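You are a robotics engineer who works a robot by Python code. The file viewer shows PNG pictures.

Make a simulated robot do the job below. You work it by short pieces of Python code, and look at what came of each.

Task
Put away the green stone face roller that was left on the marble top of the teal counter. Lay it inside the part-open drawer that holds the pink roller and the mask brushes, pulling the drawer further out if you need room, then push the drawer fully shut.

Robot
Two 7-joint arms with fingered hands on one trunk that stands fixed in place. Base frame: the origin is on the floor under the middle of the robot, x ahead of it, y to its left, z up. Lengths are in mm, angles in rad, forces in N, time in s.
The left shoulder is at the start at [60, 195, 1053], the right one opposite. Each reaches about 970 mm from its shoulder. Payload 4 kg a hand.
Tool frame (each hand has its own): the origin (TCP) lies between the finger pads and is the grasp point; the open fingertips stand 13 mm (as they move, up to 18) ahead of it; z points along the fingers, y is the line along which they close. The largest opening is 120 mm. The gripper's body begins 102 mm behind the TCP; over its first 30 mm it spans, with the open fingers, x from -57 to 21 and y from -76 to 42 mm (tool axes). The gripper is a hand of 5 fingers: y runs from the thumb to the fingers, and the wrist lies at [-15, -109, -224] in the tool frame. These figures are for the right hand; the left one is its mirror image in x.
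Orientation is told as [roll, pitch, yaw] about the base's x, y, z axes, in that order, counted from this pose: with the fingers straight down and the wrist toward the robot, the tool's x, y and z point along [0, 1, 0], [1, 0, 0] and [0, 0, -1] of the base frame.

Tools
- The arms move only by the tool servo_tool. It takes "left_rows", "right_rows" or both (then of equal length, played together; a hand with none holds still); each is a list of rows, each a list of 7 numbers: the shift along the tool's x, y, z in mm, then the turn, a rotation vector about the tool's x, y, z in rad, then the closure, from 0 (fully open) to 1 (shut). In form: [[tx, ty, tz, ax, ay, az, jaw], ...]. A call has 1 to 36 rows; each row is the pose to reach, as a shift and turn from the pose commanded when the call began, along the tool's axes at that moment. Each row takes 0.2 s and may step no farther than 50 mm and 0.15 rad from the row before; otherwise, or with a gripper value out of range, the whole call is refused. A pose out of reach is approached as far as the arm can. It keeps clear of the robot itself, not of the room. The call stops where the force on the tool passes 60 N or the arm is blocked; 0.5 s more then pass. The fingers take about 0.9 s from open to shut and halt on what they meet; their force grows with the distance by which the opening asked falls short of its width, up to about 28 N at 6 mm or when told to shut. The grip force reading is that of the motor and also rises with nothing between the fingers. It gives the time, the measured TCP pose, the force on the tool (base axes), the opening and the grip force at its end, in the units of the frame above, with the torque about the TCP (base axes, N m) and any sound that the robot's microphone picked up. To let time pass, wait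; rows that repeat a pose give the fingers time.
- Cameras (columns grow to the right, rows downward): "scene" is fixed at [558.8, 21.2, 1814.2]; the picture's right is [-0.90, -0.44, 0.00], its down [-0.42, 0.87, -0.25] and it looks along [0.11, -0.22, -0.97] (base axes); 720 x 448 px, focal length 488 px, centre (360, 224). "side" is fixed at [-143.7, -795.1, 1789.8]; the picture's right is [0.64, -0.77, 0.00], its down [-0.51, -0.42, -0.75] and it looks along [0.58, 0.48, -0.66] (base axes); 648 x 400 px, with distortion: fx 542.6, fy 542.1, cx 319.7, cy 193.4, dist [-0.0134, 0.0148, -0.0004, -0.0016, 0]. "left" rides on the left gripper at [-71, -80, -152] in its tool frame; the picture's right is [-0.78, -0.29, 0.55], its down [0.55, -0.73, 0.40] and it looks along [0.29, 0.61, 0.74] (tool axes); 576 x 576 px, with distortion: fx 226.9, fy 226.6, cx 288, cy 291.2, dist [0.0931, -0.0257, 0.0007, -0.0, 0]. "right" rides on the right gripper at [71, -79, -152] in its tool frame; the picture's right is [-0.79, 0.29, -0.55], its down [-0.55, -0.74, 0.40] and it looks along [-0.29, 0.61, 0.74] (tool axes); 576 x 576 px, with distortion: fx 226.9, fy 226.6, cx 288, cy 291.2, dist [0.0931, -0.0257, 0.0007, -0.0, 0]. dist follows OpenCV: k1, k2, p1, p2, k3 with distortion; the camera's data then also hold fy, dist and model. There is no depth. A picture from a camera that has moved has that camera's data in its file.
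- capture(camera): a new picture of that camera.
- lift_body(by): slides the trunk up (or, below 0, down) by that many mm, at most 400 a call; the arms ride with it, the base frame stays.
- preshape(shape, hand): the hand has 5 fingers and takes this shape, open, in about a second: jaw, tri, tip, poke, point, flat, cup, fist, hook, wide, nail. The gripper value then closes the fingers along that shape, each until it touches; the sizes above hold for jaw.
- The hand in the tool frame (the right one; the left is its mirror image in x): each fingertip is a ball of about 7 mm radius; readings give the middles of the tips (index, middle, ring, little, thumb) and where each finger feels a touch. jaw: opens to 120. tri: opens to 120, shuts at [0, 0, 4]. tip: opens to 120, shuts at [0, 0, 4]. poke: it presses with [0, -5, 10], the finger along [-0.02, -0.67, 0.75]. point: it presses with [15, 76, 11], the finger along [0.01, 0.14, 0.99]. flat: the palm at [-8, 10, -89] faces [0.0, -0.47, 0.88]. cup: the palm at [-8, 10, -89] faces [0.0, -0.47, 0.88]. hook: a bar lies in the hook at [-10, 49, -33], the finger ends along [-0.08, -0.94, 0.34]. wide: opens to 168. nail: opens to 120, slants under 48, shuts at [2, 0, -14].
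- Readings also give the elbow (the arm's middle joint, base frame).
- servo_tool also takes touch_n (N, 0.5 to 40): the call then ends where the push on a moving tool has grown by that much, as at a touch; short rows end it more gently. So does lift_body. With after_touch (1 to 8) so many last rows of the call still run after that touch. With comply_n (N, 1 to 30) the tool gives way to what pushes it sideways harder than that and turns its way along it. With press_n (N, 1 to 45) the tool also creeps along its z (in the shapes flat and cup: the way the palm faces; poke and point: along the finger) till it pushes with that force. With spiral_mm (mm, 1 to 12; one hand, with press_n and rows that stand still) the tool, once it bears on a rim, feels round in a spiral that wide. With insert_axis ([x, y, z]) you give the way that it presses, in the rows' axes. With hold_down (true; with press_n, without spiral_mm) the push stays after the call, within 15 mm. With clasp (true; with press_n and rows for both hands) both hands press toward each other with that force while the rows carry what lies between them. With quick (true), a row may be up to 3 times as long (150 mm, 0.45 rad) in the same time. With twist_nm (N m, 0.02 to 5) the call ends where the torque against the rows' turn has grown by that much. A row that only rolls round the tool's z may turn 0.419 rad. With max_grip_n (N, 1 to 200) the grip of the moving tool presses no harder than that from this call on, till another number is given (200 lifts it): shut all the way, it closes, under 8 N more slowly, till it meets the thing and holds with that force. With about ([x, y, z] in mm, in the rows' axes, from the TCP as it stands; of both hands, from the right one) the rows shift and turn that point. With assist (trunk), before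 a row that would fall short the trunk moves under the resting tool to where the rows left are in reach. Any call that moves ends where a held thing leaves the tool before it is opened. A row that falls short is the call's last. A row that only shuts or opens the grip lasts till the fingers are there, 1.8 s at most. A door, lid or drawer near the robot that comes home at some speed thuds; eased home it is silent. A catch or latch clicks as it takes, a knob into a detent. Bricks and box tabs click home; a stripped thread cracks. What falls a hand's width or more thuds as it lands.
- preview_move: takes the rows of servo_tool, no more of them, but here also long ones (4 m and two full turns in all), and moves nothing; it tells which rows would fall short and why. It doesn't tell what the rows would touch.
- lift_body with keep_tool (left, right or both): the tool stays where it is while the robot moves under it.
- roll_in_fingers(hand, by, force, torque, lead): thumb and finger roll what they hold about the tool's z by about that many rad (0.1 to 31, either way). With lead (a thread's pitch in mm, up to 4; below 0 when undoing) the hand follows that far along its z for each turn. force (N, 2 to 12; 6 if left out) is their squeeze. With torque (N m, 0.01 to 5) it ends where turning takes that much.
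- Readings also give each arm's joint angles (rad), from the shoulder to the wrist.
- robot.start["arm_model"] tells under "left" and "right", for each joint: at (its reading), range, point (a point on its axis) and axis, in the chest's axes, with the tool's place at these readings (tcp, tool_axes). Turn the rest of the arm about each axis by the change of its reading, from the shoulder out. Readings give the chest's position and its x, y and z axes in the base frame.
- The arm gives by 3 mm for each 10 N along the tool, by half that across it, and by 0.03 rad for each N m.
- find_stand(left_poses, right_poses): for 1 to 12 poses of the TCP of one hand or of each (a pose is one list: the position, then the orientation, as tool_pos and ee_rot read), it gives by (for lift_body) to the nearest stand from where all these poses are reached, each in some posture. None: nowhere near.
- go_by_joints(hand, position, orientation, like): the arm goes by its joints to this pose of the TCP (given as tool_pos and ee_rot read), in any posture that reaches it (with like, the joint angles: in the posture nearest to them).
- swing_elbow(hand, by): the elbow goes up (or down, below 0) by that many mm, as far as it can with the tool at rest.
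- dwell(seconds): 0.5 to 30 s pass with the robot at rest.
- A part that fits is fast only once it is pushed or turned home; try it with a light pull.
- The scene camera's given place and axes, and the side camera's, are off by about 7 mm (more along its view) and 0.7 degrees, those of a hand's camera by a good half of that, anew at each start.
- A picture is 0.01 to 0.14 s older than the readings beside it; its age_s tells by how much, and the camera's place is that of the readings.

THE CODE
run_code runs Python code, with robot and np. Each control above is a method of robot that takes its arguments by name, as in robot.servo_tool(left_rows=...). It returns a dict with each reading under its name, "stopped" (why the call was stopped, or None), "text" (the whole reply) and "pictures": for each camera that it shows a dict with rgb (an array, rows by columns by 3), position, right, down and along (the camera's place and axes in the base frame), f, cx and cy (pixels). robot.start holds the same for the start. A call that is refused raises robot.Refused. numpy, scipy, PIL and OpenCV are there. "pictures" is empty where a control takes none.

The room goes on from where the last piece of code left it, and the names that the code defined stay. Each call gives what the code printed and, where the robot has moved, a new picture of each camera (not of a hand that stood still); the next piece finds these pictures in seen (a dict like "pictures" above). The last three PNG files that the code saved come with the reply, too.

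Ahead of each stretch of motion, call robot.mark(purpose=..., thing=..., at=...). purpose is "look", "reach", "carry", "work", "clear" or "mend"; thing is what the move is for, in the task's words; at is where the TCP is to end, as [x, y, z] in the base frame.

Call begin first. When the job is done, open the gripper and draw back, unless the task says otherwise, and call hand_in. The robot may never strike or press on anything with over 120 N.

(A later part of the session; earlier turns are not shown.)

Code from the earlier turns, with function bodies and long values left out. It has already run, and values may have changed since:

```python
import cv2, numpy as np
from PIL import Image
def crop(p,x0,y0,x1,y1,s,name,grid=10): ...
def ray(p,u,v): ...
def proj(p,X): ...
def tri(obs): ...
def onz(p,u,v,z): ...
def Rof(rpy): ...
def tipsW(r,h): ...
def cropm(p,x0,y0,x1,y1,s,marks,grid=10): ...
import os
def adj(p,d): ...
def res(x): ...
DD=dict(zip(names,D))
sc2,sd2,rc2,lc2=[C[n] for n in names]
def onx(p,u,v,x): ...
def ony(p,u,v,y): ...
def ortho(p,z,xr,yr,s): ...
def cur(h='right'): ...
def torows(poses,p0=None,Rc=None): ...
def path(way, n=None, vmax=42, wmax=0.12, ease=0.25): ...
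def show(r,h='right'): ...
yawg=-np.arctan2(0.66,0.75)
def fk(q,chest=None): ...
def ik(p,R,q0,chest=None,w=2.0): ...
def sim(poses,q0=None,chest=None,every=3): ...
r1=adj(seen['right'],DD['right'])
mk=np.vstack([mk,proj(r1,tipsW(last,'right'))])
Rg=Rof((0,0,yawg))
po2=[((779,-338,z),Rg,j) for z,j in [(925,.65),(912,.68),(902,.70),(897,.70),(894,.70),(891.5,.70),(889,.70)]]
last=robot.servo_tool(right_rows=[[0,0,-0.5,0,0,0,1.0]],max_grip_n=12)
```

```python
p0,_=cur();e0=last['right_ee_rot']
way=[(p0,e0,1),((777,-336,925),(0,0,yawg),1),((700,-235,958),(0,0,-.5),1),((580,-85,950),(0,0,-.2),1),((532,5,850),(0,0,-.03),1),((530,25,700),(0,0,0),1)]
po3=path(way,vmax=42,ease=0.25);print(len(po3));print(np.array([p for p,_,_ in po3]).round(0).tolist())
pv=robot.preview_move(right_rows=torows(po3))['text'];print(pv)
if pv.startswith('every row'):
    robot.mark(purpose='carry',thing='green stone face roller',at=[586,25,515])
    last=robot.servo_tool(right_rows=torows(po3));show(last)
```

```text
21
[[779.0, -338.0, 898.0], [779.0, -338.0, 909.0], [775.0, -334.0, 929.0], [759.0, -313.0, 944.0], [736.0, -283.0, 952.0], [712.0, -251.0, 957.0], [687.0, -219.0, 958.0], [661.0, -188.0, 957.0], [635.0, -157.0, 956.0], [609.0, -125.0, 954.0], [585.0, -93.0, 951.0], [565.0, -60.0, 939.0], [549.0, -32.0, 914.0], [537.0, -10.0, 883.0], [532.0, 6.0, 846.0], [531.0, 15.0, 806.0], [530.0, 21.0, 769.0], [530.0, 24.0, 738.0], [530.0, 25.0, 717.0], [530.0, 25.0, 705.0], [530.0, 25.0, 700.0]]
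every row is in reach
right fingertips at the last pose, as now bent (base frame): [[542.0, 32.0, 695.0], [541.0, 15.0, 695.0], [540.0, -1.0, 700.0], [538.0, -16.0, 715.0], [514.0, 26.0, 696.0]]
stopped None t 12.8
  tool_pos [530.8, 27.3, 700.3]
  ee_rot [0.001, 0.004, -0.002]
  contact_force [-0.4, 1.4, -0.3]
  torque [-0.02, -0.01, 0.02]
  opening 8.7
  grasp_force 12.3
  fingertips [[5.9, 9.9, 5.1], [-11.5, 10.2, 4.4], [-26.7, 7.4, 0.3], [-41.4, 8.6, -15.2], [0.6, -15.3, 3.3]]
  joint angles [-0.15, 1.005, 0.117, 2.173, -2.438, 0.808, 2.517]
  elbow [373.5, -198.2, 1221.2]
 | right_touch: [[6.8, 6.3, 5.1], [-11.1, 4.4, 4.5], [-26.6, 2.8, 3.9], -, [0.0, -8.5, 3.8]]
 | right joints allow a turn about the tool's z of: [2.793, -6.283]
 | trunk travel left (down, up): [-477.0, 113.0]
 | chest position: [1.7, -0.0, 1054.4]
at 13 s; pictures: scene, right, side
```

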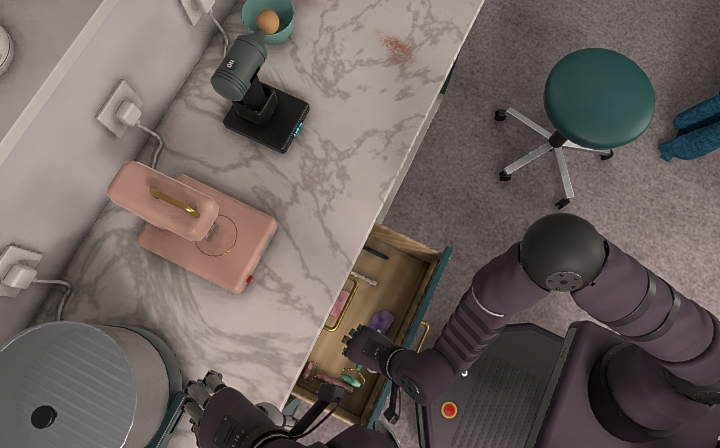

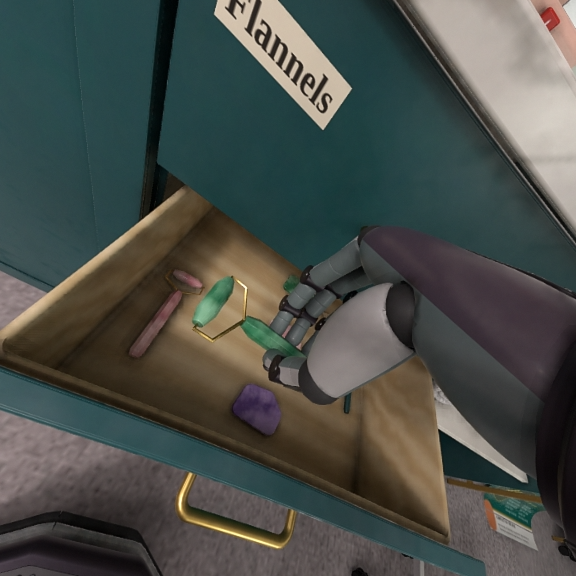

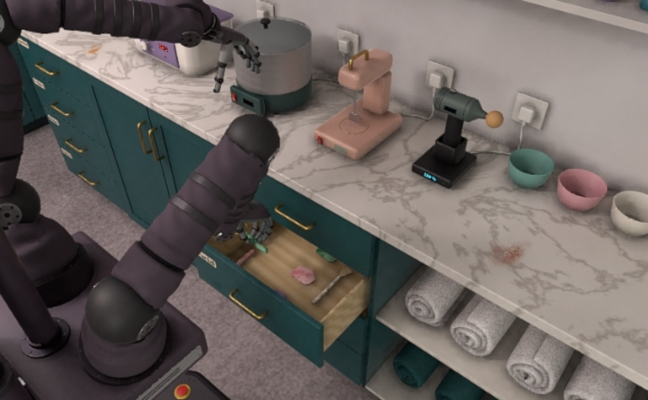

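```python
r2=adj(seen['right'],DD['right']); s2=adj(seen['scene'],DD['scene'])
mk=proj(r2,np.array([[517.1,118.7,508.6],[641.8,125.8,508.6],[521.9,-61.1,507.8],[466.1,172.1,645.7],[468.1,-272.8,645.3],[445.5,-293.7,658.5],[460.3,-294.3,655.5],[415.7,-105.8,569.6],[417.6,9.2,569.8],[641,196,665],[580.4,-230.1,509.3],[471,170,503],[461,50,657],[444,50,657],[472,50,645]]))
Image.fromarray(cropm(r2,0,150,500,576,2.5,mk,grid=20)).save('a.png')
Image.fromarray(ortho(r2,506,(440,800),(-280,200),2)).save('b.png')
crop(s2,320,290,470,440,6,'c.png');os.remove('t.png')
print(tri([(sc2,352,389.5),(r2,134,353.5)]),tri([(sd2,258.5,245),(r2,187,279)]))
```

```text
(array([517.1, 117.9, 507.9]), [0.3, 0.3]) (array([637.6, 124.3, 511.6]), [0.8, 0.8])
at 13 s; pictures: a.png, b.png, c.png
```

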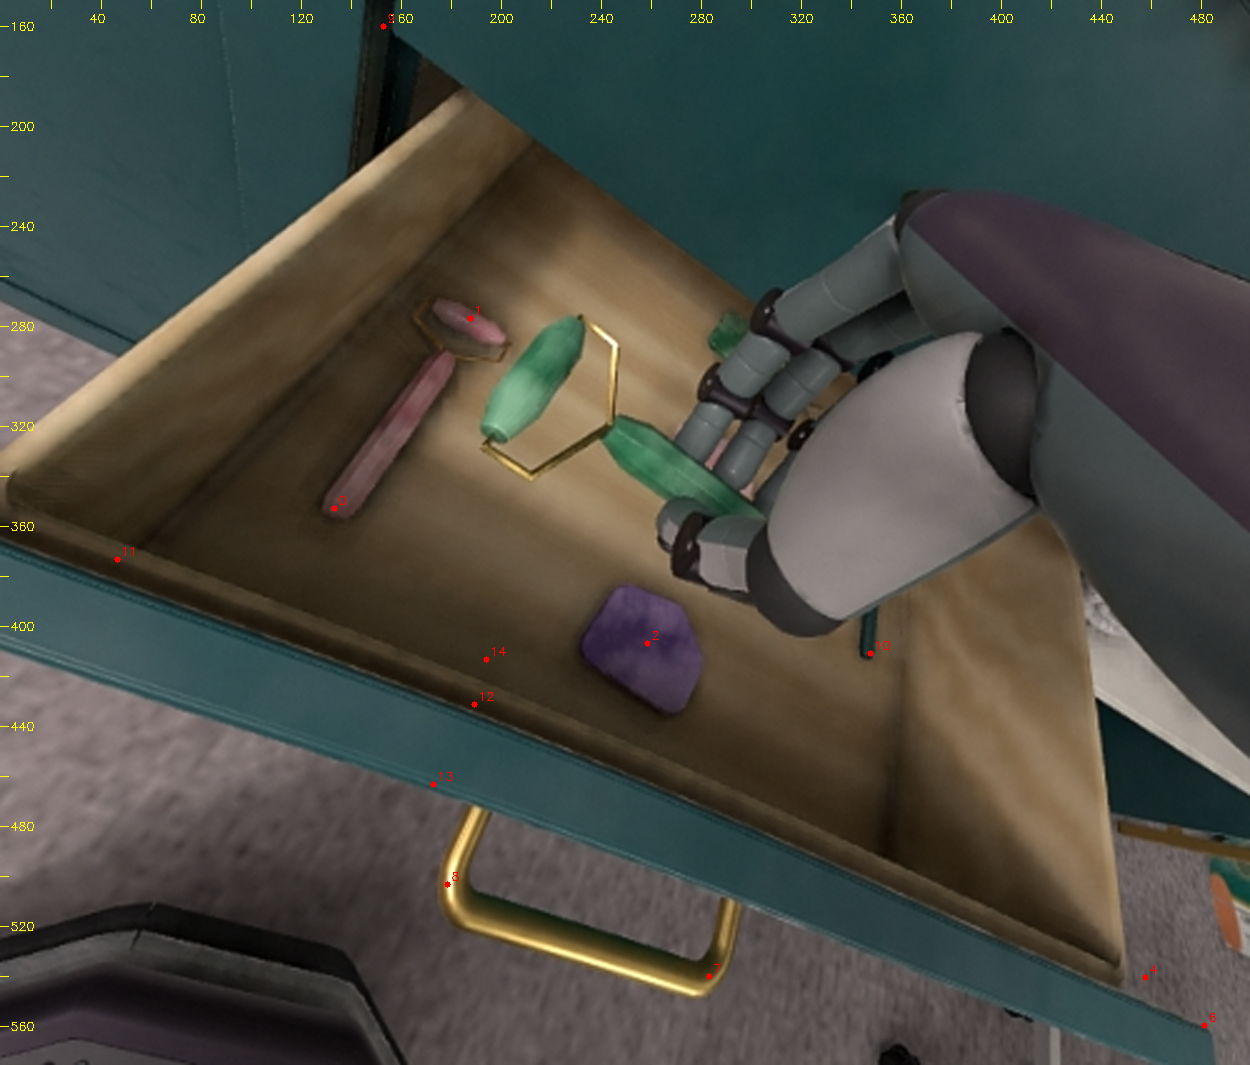

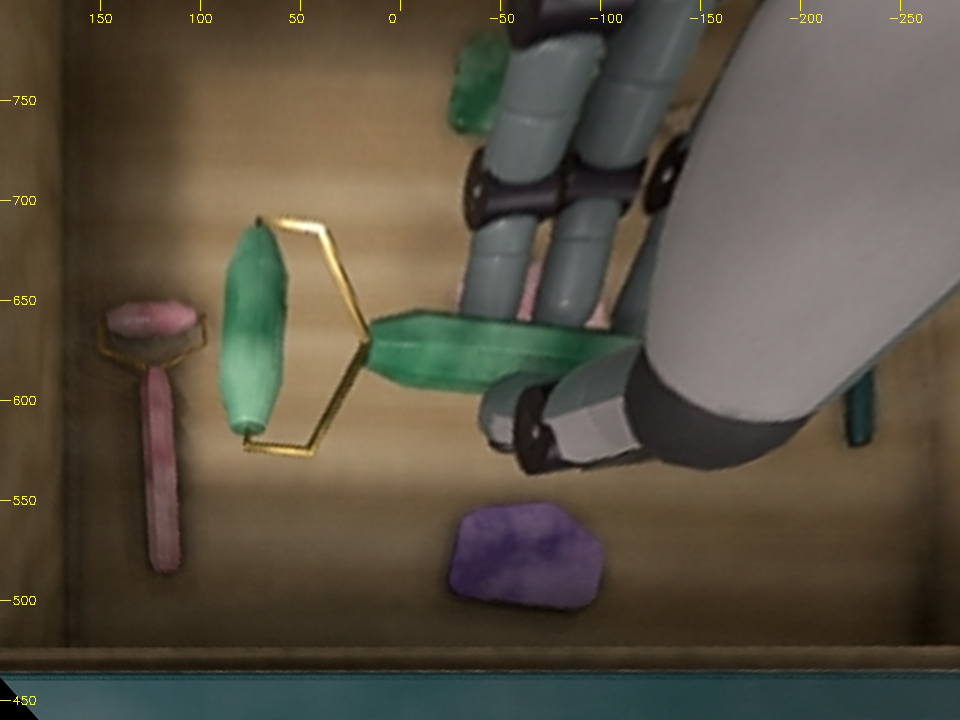

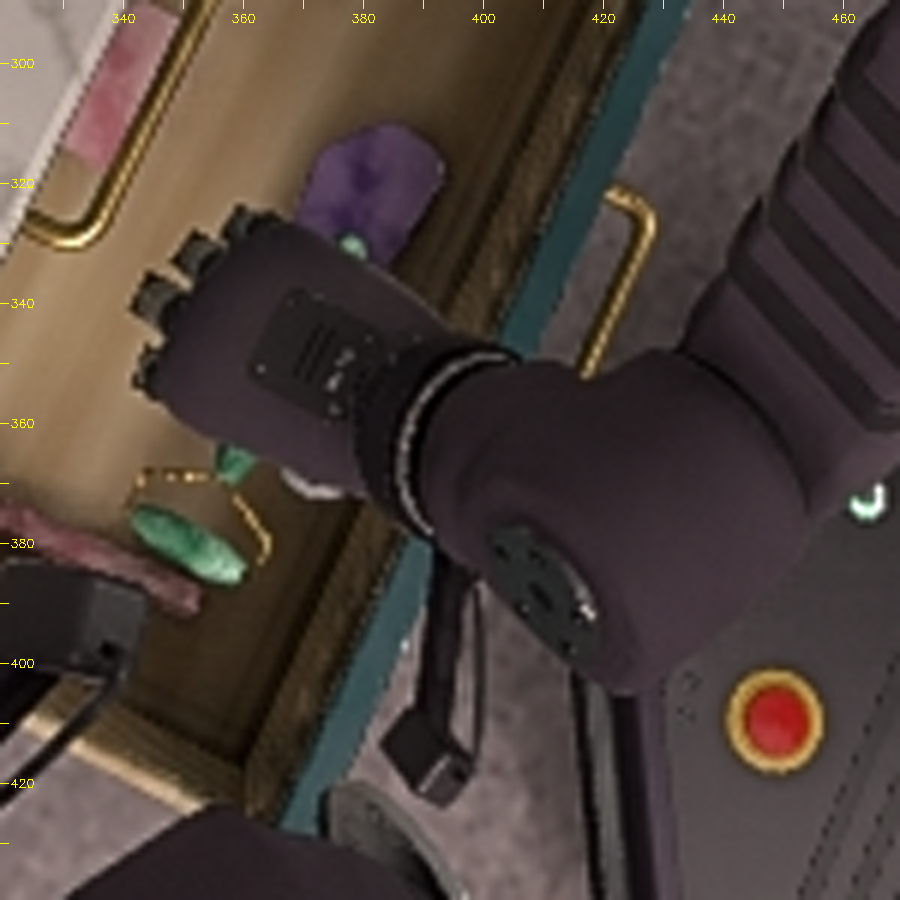

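```python
p0,_=cur();e0=last['right_ee_rot']
way=[(p0,e0,1),((541,24,640),(0,0,0),1),((565,21,580),(0,0,0),1),((583,20,545),(0,0,0),1),((586,20,528),(0,0,0),1)]
po4=path(way,vmax=30,ease=0.3);print(np.array([p for p,_,_ in po4]).round(0).tolist())
pv=robot.preview_move(right_rows=torows(po4))['text'];print(pv)
if pv.startswith('every row'):
    last=robot.servo_tool(right_rows=torows(po4));show(last)
    if last['stopped'] is None and np.linalg.norm(last['right_contact_force'])<3:
        po5=[((586,20,z),Rof((0,0,0)),1) for z in (523,519,516,513.5,511,508.5)]
        last=robot.servo_tool(right_rows=torows(po5),touch_n=2.5);show(last)
```

```text
[[531.0, 27.0, 695.0], [533.0, 26.0, 678.0], [538.0, 25.0, 651.0], [546.0, 23.0, 625.0], [556.0, 22.0, 599.0], [568.0, 21.0, 574.0], [581.0, 20.0, 550.0], [585.0, 20.0, 534.0], [586.0, 20.0, 528.0]]
every row is in reach
right fingertips at the last pose, as now bent (base frame): [[598.0, 24.0, 523.0], [598.0, 7.0, 523.0], [595.0, -9.0, 528.0], [596.0, -24.0, 543.0], [573.0, 18.0, 525.0]]
stopped None t 15.1
  tool_pos [587.6, 18.6, 529.0]
  ee_rot [-0.002, -0.007, -0.002]
  contact_force [-0.1, 0.1, -0.5]
  torque [0.04, 0.02, -0.02]
  opening 8.6
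  grasp_force 12.2
  fingertips [[5.9, 9.9, 5.1], [-11.5, 10.2, 3.5], [-26.7, 7.4, 0.3], [-41.4, 8.6, -15.2], [0.6, -15.3, 3.3]]
  joint angles [-0.026, 1.471, 0.033, 1.682, -2.662, 0.757, 2.564]
  elbow [414.5, -185.1, 1059.5]
 | right_touch: [[6.6, 5.9, 5.5], [-11.3, 5.2, 3.8], [-27.1, 3.0, 4.0], -, [0.2, -10.7, 4.6]]
 | right joints allow a turn about the tool's z of: [2.094, -0.175]
 | trunk travel left (down, up): [-477.0, 113.0]
 | chest position: [2.7, 0.6, 1058.9]
stopped stopped in row 6 (right hand): the force on the tool changed by as much as was asked; the commanded pose now lies on the row's line, as far along as the tool got t 16.8
  tool_pos [585.7, 20.6, 515.0]
  ee_rot [-0.002, 0.005, -0.003]
  contact_force [-0.5, 0.3, 1.5]
  torque [-0.08, 0.0, -0.01]
  opening 9.0
  grasp_force 11.9
  fingertips [[5.9, 9.6, 4.4], [-10.5, 10.4, 3.9], [-26.9, 7.5, -1.3], [-41.4, 8.6, -15.2], [0.6, -15.3, 3.3]]
  joint angles [-0.019, 1.504, 0.035, 1.648, -2.658, 0.747, 2.553]
  elbow [414.5, -182.7, 1048.4]
 | right_touch: [[6.3, 5.0, 4.3], [-10.5, 4.7, 3.6], [-27.3, 4.6, 2.8], -, [-0.1, -10.3, 3.6]]
 | right joints allow a turn about the tool's z of: [2.094, -0.175]
 | trunk travel left (down, up): [-481.0, 109.0]
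 | chest position: [2.6, 0.6, 1058.8]
 | stopped in row 6 (right hand): the force on the tool changed by as much as was asked; the commanded pose now lies on the row's line, as far along as the tool got
at 17 s; pictures: scene, right, side
```

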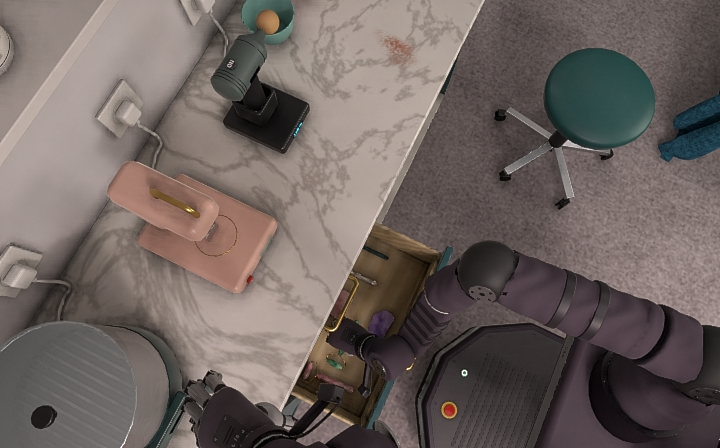

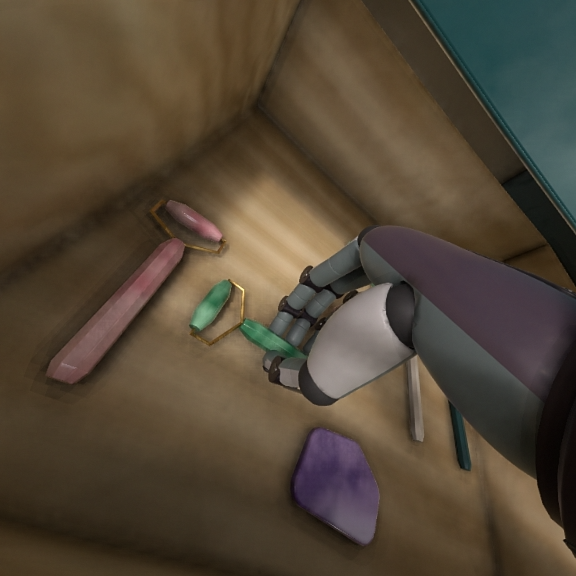

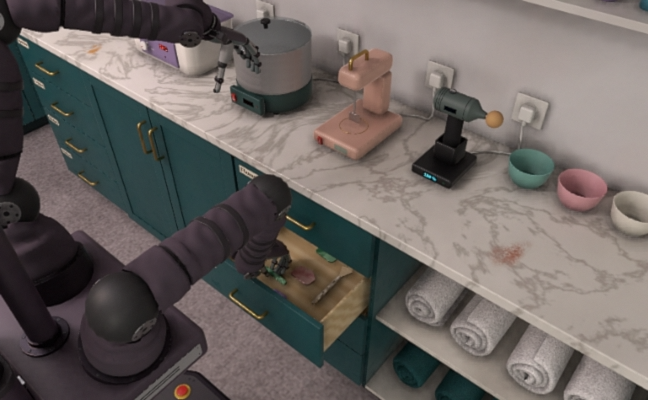

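```python
p0,_=cur();e0=last['right_ee_rot'];J=.74
def outway(y,z,pit,x0,yaw=0):
    return [(p0,e0,J),((584,21,540),(0,0,0),J),((564,24,590),(0,0,0),J),((532,32,660),(0,0,0),J),((480,45,695),(0,0,0),J),((420,y-12,692),(0,pit*.3,yaw*.5),J),((x0+4,y-2,645),(0,pit*.8,yaw),J),((x0,y,z),(0,pit,yaw),J)]
for a in [(80,575,-.15,380),(80,575,-.2,380),(80,575,-.1,380),(80,585,-.15,380),(100,575,-.2,380),(80,575,-.2,380,.15)]:
    pp=path(outway(*a),vmax=36)
    pp2=pp+[(pp[-1][0]+[k,0,0],pp[-1][1],J) for k in (50,100,150,220)]
    print(a,len(pp),robot.preview_move(right_rows=torows(pp2))['text'].split('\n')[0][:200])
```

```text
(80, 575, -0.15, 380) 16 every row is in reach
(80, 575, -0.2, 380) 16 every row is in reach
(80, 575, -0.1, 380) 16 every row is in reach
(80, 585, -0.15, 380) 16 every row is in reach
(100, 575, -0.2, 380) 16 every row is in reach
(80, 575, -0.2, 380, 0.15) 16 every row is in reach
at 17 s; pictures: scene, side
```

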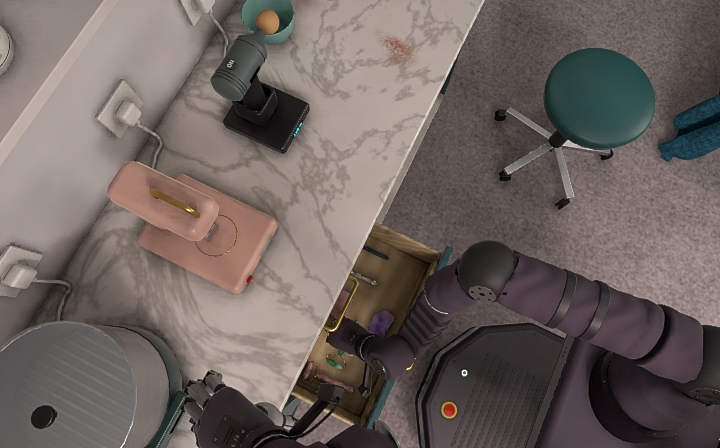

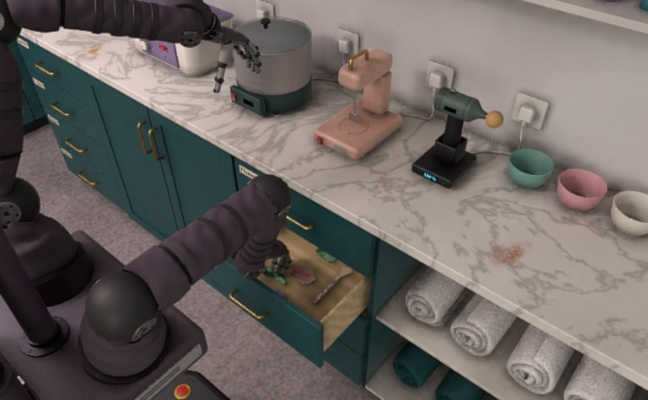

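```python
robot.mark(purpose='clear',thing='green stone face roller',at=[532,32,660])
last=robot.servo_tool(right_rows=[[0,0,-0.5,0,0,0,J]],max_grip_n=200);show(last)
rel=robot.capture(camera='right')['pictures']['right']
Image.fromarray(rel['rgb']).save('a.png')
if last['right_opening']>25:
    p0,_=cur();e0=last['right_ee_rot']
    po6=path(outway(80,575,-.2,380),vmax=36);print(np.array([p for p,_,_ in po6]).round(0).tolist())
    robot.mark(purpose='reach',thing='part-open drawer',at=[380,80,575])
    last=robot.servo_tool(right_rows=torows(po6));show(last)
```

```text
stopped None t 18.0
  tool_pos [584.3, 21.5, 516.5]
  ee_rot [0.001, 0.005, -0.001]
  contact_force [-0.4, -0.2, -0.1]
  torque [0.04, 0.02, 0.01]
  opening 31.8
  grasp_force 0.1
  fingertips [[6.6, 23.0, 4.8], [-10.5, 22.8, 3.6], [-27.1, 22.7, 0.4], [-41.7, 24.4, -14.2], [0.4, -23.8, 4.4]]
  joint angles [-0.016, 1.501, 0.037, 1.655, -2.665, 0.749, 2.557]
  elbow [413.6, -182.4, 1048.0]
 | right joints allow a turn about the tool's z of: [2.094, -0.175]
 | trunk travel left (down, up): [-481.0, 109.0]
 | chest position: [2.6, 0.6, 1058.9]
[[584.0, 21.0, 522.0], [584.0, 21.0, 535.0], [580.0, 22.0, 558.0], [565.0, 24.0, 587.0], [553.0, 26.0, 618.0], [540.0, 30.0, 649.0], [519.0, 35.0, 674.0], [491.0, 42.0, 693.0], [459.0, 52.0, 695.0], [428.0, 65.0, 693.0], [400.0, 74.0, 678.0], [385.0, 78.0, 649.0], [381.0, 79.0, 617.0], [380.0, 80.0, 593.0], [380.0, 80.0, 580.0], [380.0, 80.0, 575.0]]
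stopped None t 22.1
  tool_pos [382.5, 78.5, 572.0]
  ee_rot [-0.002, -0.198, 0.001]
  contact_force [0.1, 0.3, -0.2]
  torque [-0.02, -0.01, 0.01]
  opening 31.4
  grasp_force 0.1
  fingertips [[5.1, 21.7, 5.1], [-10.5, 22.8, 3.6], [-27.1, 22.7, 0.4], [-41.8, 25.6, -15.1], [0.4, -23.8, 4.4]]
  joint angles [-0.291, 1.566, 0.086, 2.196, -2.632, 1.475, 2.953]
  elbow [400.2, -83.2, 1062.3]
 | right joints allow a turn about the tool's z of: [0.698, -0.349]
 | trunk travel left (down, up): [-481.0, 109.0]
 | chest position: [2.2, 0.9, 1059.0]
at 22 s; pictures: scene, right, side, a.png
```

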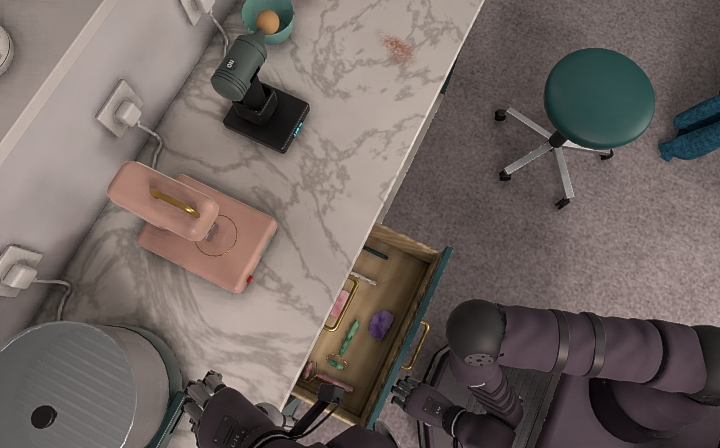

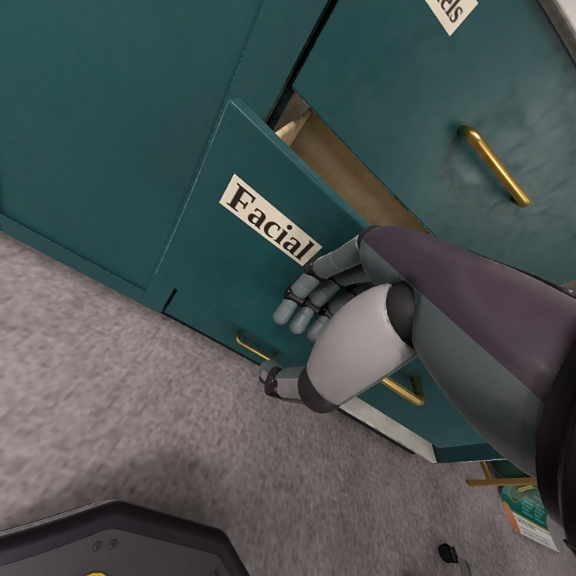

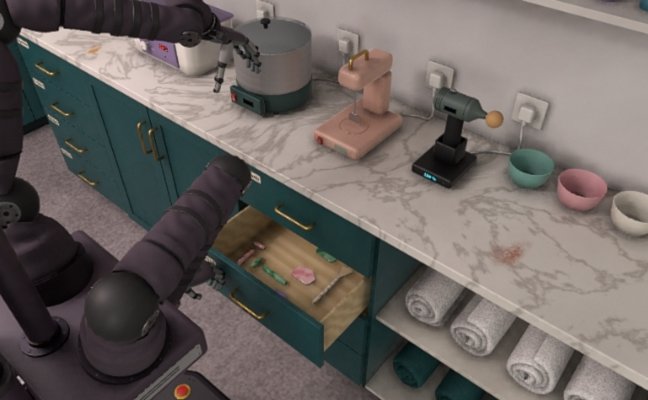

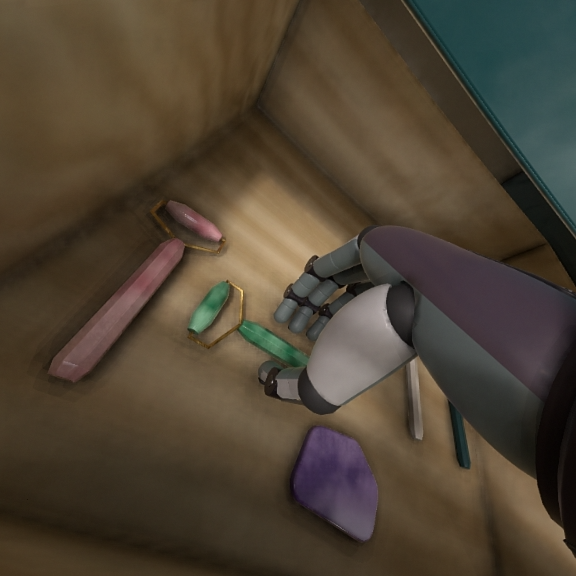

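```python
Rp=Rof((0,-.2,0))
xs=[389,396,403,412,425,442,461,481,501,520,537,551,562,570,575]
po7=[((x,79,574),Rp,J) for x in xs]
print(robot.preview_move(right_rows=torows(po7+[((605,79,574),Rp,J)]))['text'])
robot.mark(purpose='work',thing='part-open drawer',at=[597,79,574])
last=robot.servo_tool(right_rows=torows(po7));show(last)
```

```text
every row is in reach
right fingertips at the last pose, as now bent (base frame): [[626.0, 85.0, 576.0], [627.0, 68.0, 578.0], [626.0, 52.0, 581.0], [626.0, 37.0, 597.0], [581.0, 79.0, 568.0]]
stopped None t 25.6
  tool_pos [573.9, 78.5, 576.6]
  ee_rot [0.002, -0.207, -0.001]
  contact_force [-2.9, 0.6, 0.4]
  torque [0.03, -0.11, -0.08]
  opening 31.4
  grasp_force 0.2
  fingertips [[5.1, 21.7, 5.1], [-10.9, 23.7, 5.7], [-27.1, 22.7, 0.4], [-41.8, 25.6, -15.1], [0.4, -23.8, 4.4]]
  joint angles [-0.197, 1.463, 0.033, 1.792, -2.667, 1.023, 2.721]
  elbow [406.9, -127.8, 1084.2]
 | right_touch: [-, [-10.1, 67.5, -35.8], -, -, -]
 | right joints allow a turn about the tool's z of: [1.396, -0.175]
 | trunk travel left (down, up): [-481.0, 109.0]
 | chest position: [2.5, 1.3, 1058.3]
at 26 s; pictures: scene, right, side
```

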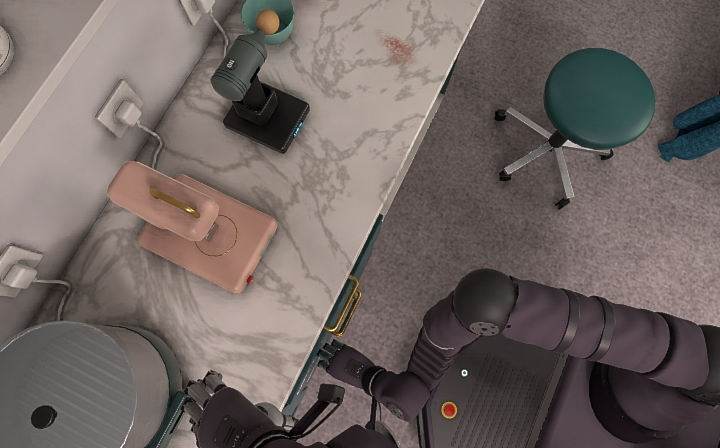

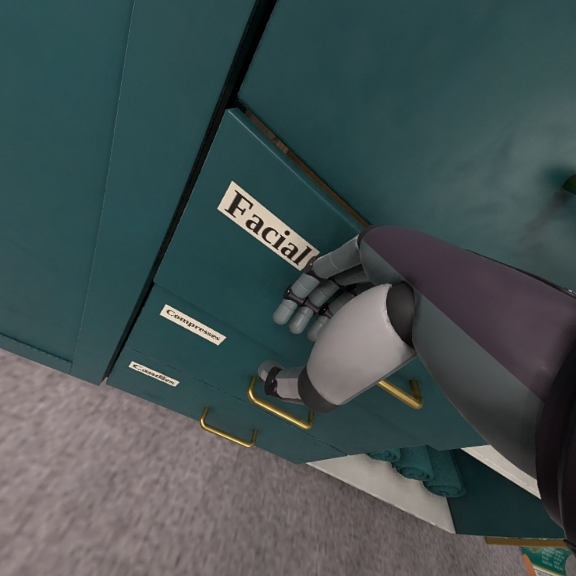

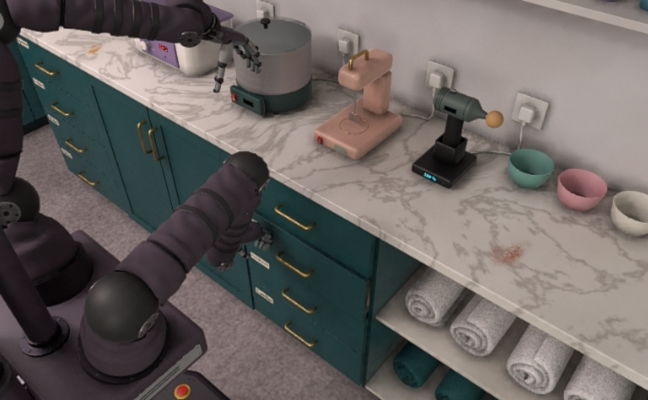

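```python
po8=[((x,78.5,576),Rp,J) for x in (577,580,582.5,585,587.5,590,592.5,595)]
last=robot.servo_tool(right_rows=torows(po8),touch_n=10);show(last)
```

```text
stopped stopped in row 8 (right hand): the force on the tool changed by as much as was asked; the commanded pose now lies on the row's line, as far along as the tool got t 27.6
  tool_pos [584.6, 78.9, 576.5]
  ee_rot [0.002, -0.217, -0.005]
  contact_force [-5.5, -1.1, 0.6]
  torque [0.08, -0.26, -0.15]
  opening 31.7
  grasp_force 0.0
  fingertips [[5.1, 21.7, 5.1], [-10.9, 23.3, 4.3], [-27.1, 22.7, 0.4], [-41.8, 25.6, -15.1], [0.4, -23.8, 4.4]]
  joint angles [-0.192, 1.471, 0.035, 1.763, -2.665, 1.014, 2.71]
  elbow [407.0, -129.3, 1081.6]
 | right_touch: [-, [-10.6, 67.0, -36.3], -, -, -]
 | right joints allow a turn about the tool's z of: [1.571, -0.175]
 | trunk travel left (down, up): [-481.0, 109.0]
 | chest position: [2.4, 1.2, 1058.2]
 | heard: thud
 | stopped in row 8 (right hand): the force on the tool changed by as much as was asked; the commanded pose now lies on the row's line, as far along as the tool got
at 28 s; pictures: scene, right, side
```

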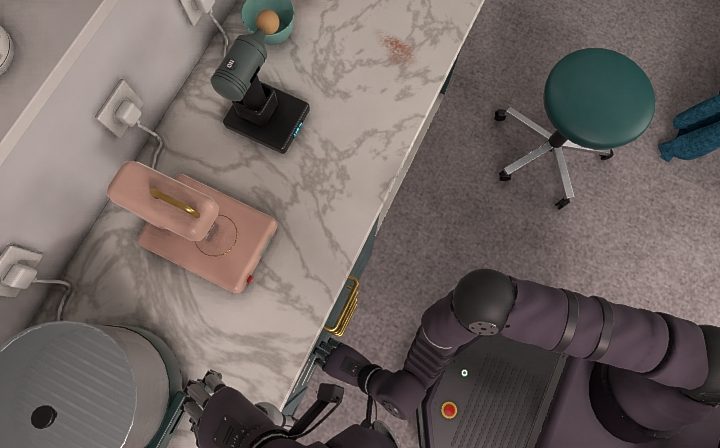

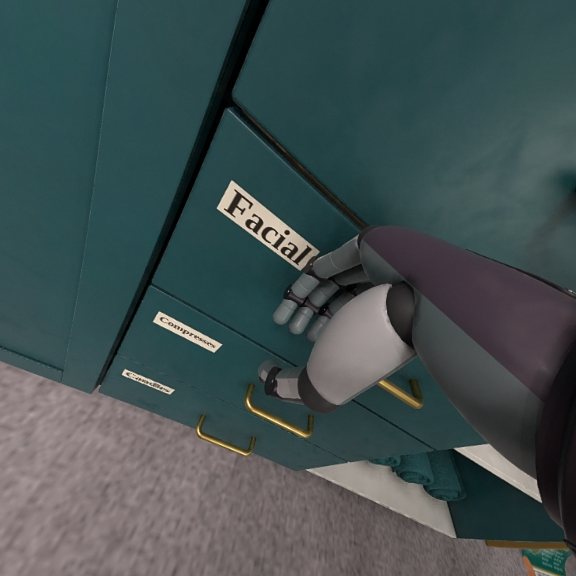

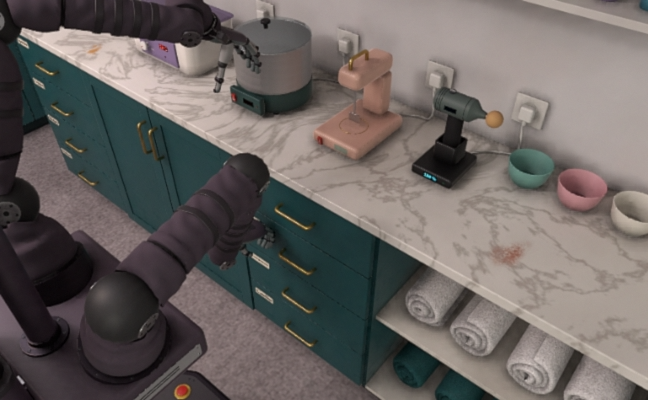

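```python
r3=adj(seen['right'],DD['right']);s3=adj(seen['side'],DD['side'])
def orthox(p,x,yr,zr,s):
    zs=np.arange(zr[1],zr[0],-1/s);ys=np.arange(yr[1],yr[0],-1/s)
    Y,Z=np.meshgrid(ys,zs);W=np.stack([np.full(Y.size,x),Y.ravel(),Z.ravel()],1)
    uv=proj(p,W).reshape(*Y.shape,2).astype(np.float32)
    return cv2.remap(p['rgb'],uv[...,0],uv[...,1],cv2.INTER_CUBIC)
Image.fromarray(orthox(r3,642,(60,260),(380,760),2.5)).save('a.png')
crop(s3,230,170,400,390,5,'b.png')
```

```text
at 28 s; pictures: a.png, b.png
```

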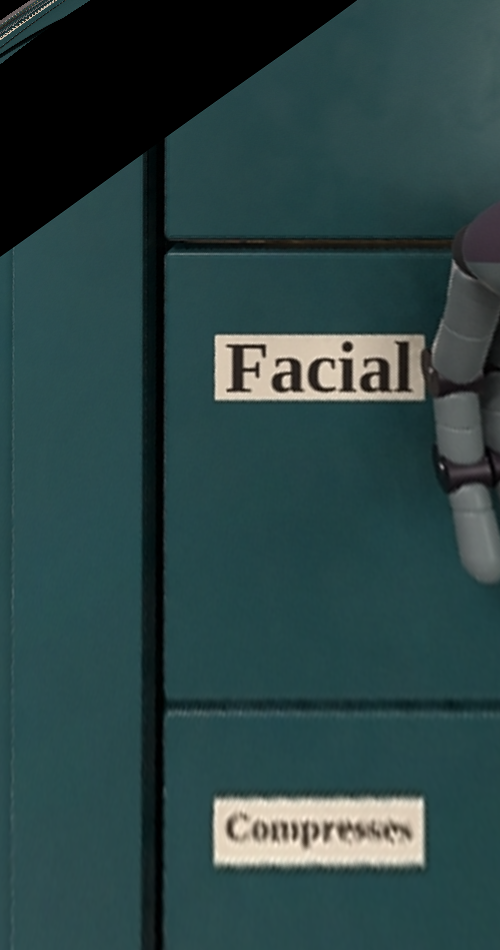

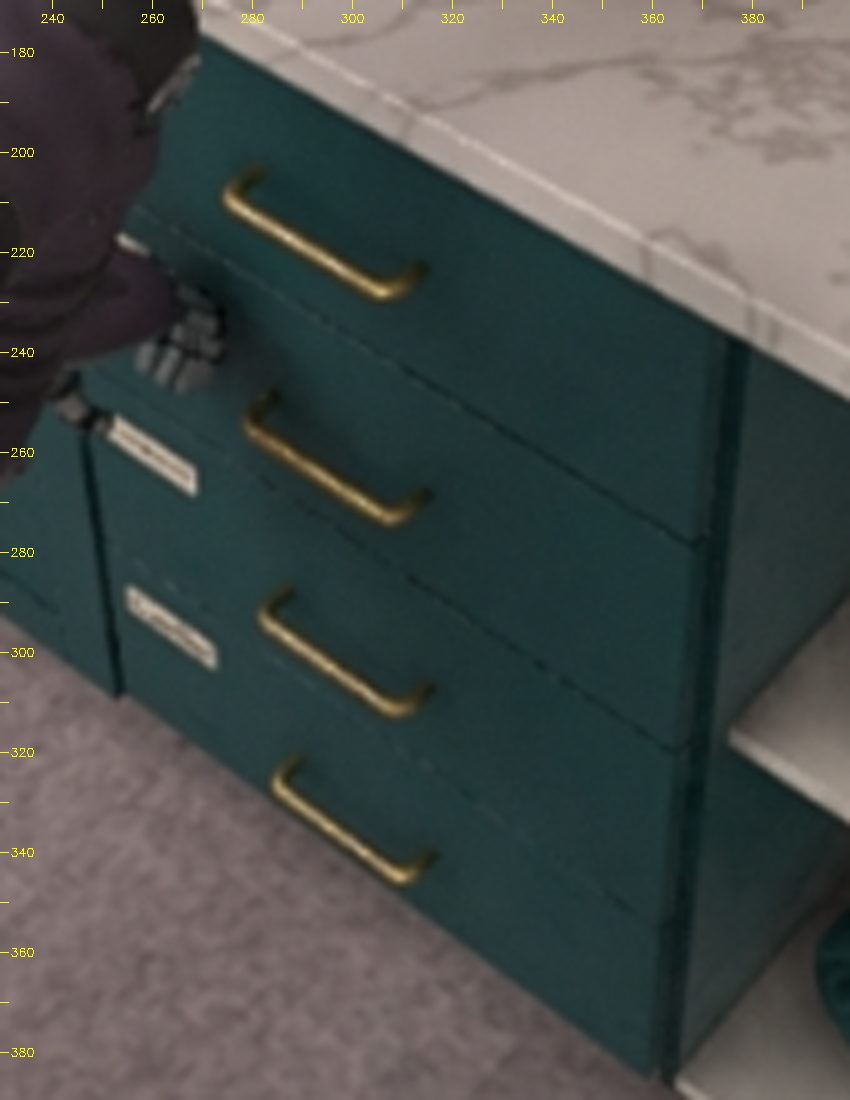

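```python
p0,_=cur();e0=last['right_ee_rot']
way=[(p0,e0,J),((550,76,580),(0,-.19,0),J),((500,55,605),(0,-.1,0),.25),((465,30,640),(0,-.05,0),0)]
po9=path(way,vmax=30,ease=.3)
pv=robot.preview_move(right_rows=torows(po9))['text'];print(pv)
if pv.startswith('every row'):
    robot.mark(purpose='clear',thing='drawer',at=[465,30,640])
    last=robot.servo_tool(right_rows=torows(po9));show(last)
    r4=adj(robot.capture(camera='right')['pictures']['right'],DD['right'])
    Image.fromarray(orthox(r4,642,(0,260),(380,820),2)).save('a.png')
```

```text
every row is in reach
right fingertips at the last pose, as now bent (base frame): [[489.0, 35.0, 637.0], [490.0, 18.0, 638.0], [490.0, 2.0, 642.0], [493.0, -13.0, 658.0], [443.0, 29.0, 637.0]]
stopped None t 29.7
  tool_pos [466.3, 30.2, 641.9]
  ee_rot [-0.003, -0.034, 0.006]
  contact_force [0.2, 0.1, 0.4]
  torque [-0.01, -0.02, -0.02]
  opening 119.9
  grasp_force 0.0
  fingertips [[5.9, 67.7, 4.3], [-11.0, 67.3, 4.9], [-27.0, 68.1, 0.1], [-43.5, 69.6, -18.7], [0.4, -67.2, 1.6]]
  joint angles [-0.131, 1.189, 0.098, 2.244, -2.621, 1.047, 2.702]
  elbow [397.2, -184.6, 1164.7]
 | right joints allow a turn about the tool's z of: [1.047, -0.175]
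 | trunk travel left (down, up): [-481.0, 109.0]
 | chest position: [2.3, 1.1, 1057.9]
at 30 s; pictures: scene, right, side, a.png
```

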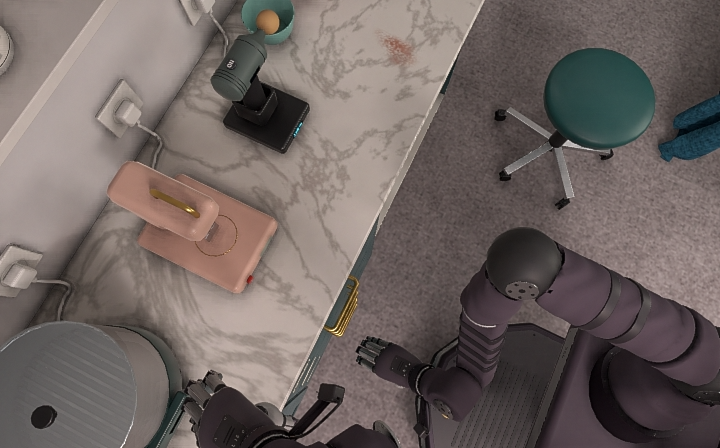

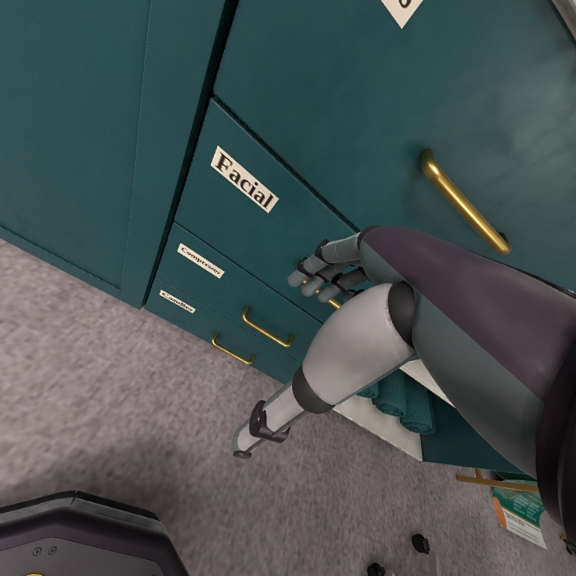

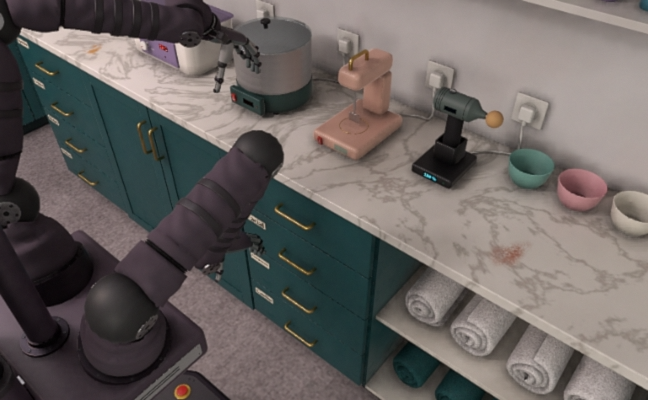

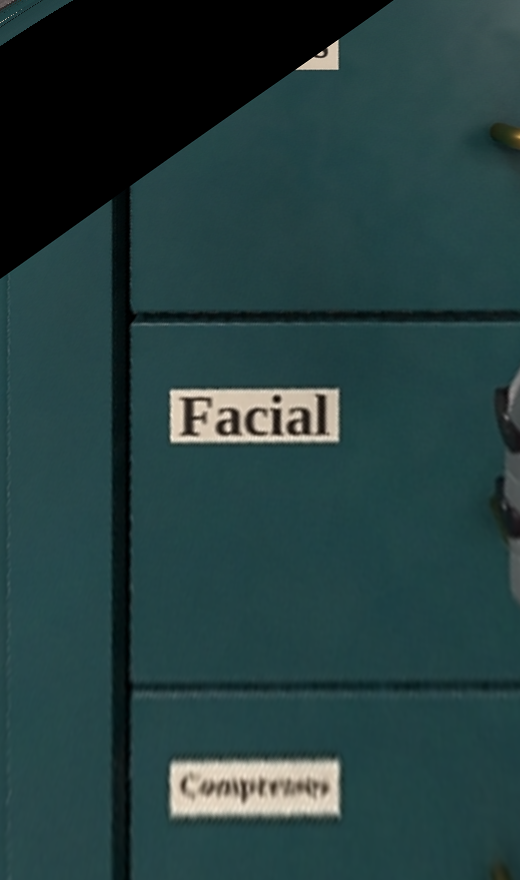

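Request:
hand_in()

```text
Handed in.
```

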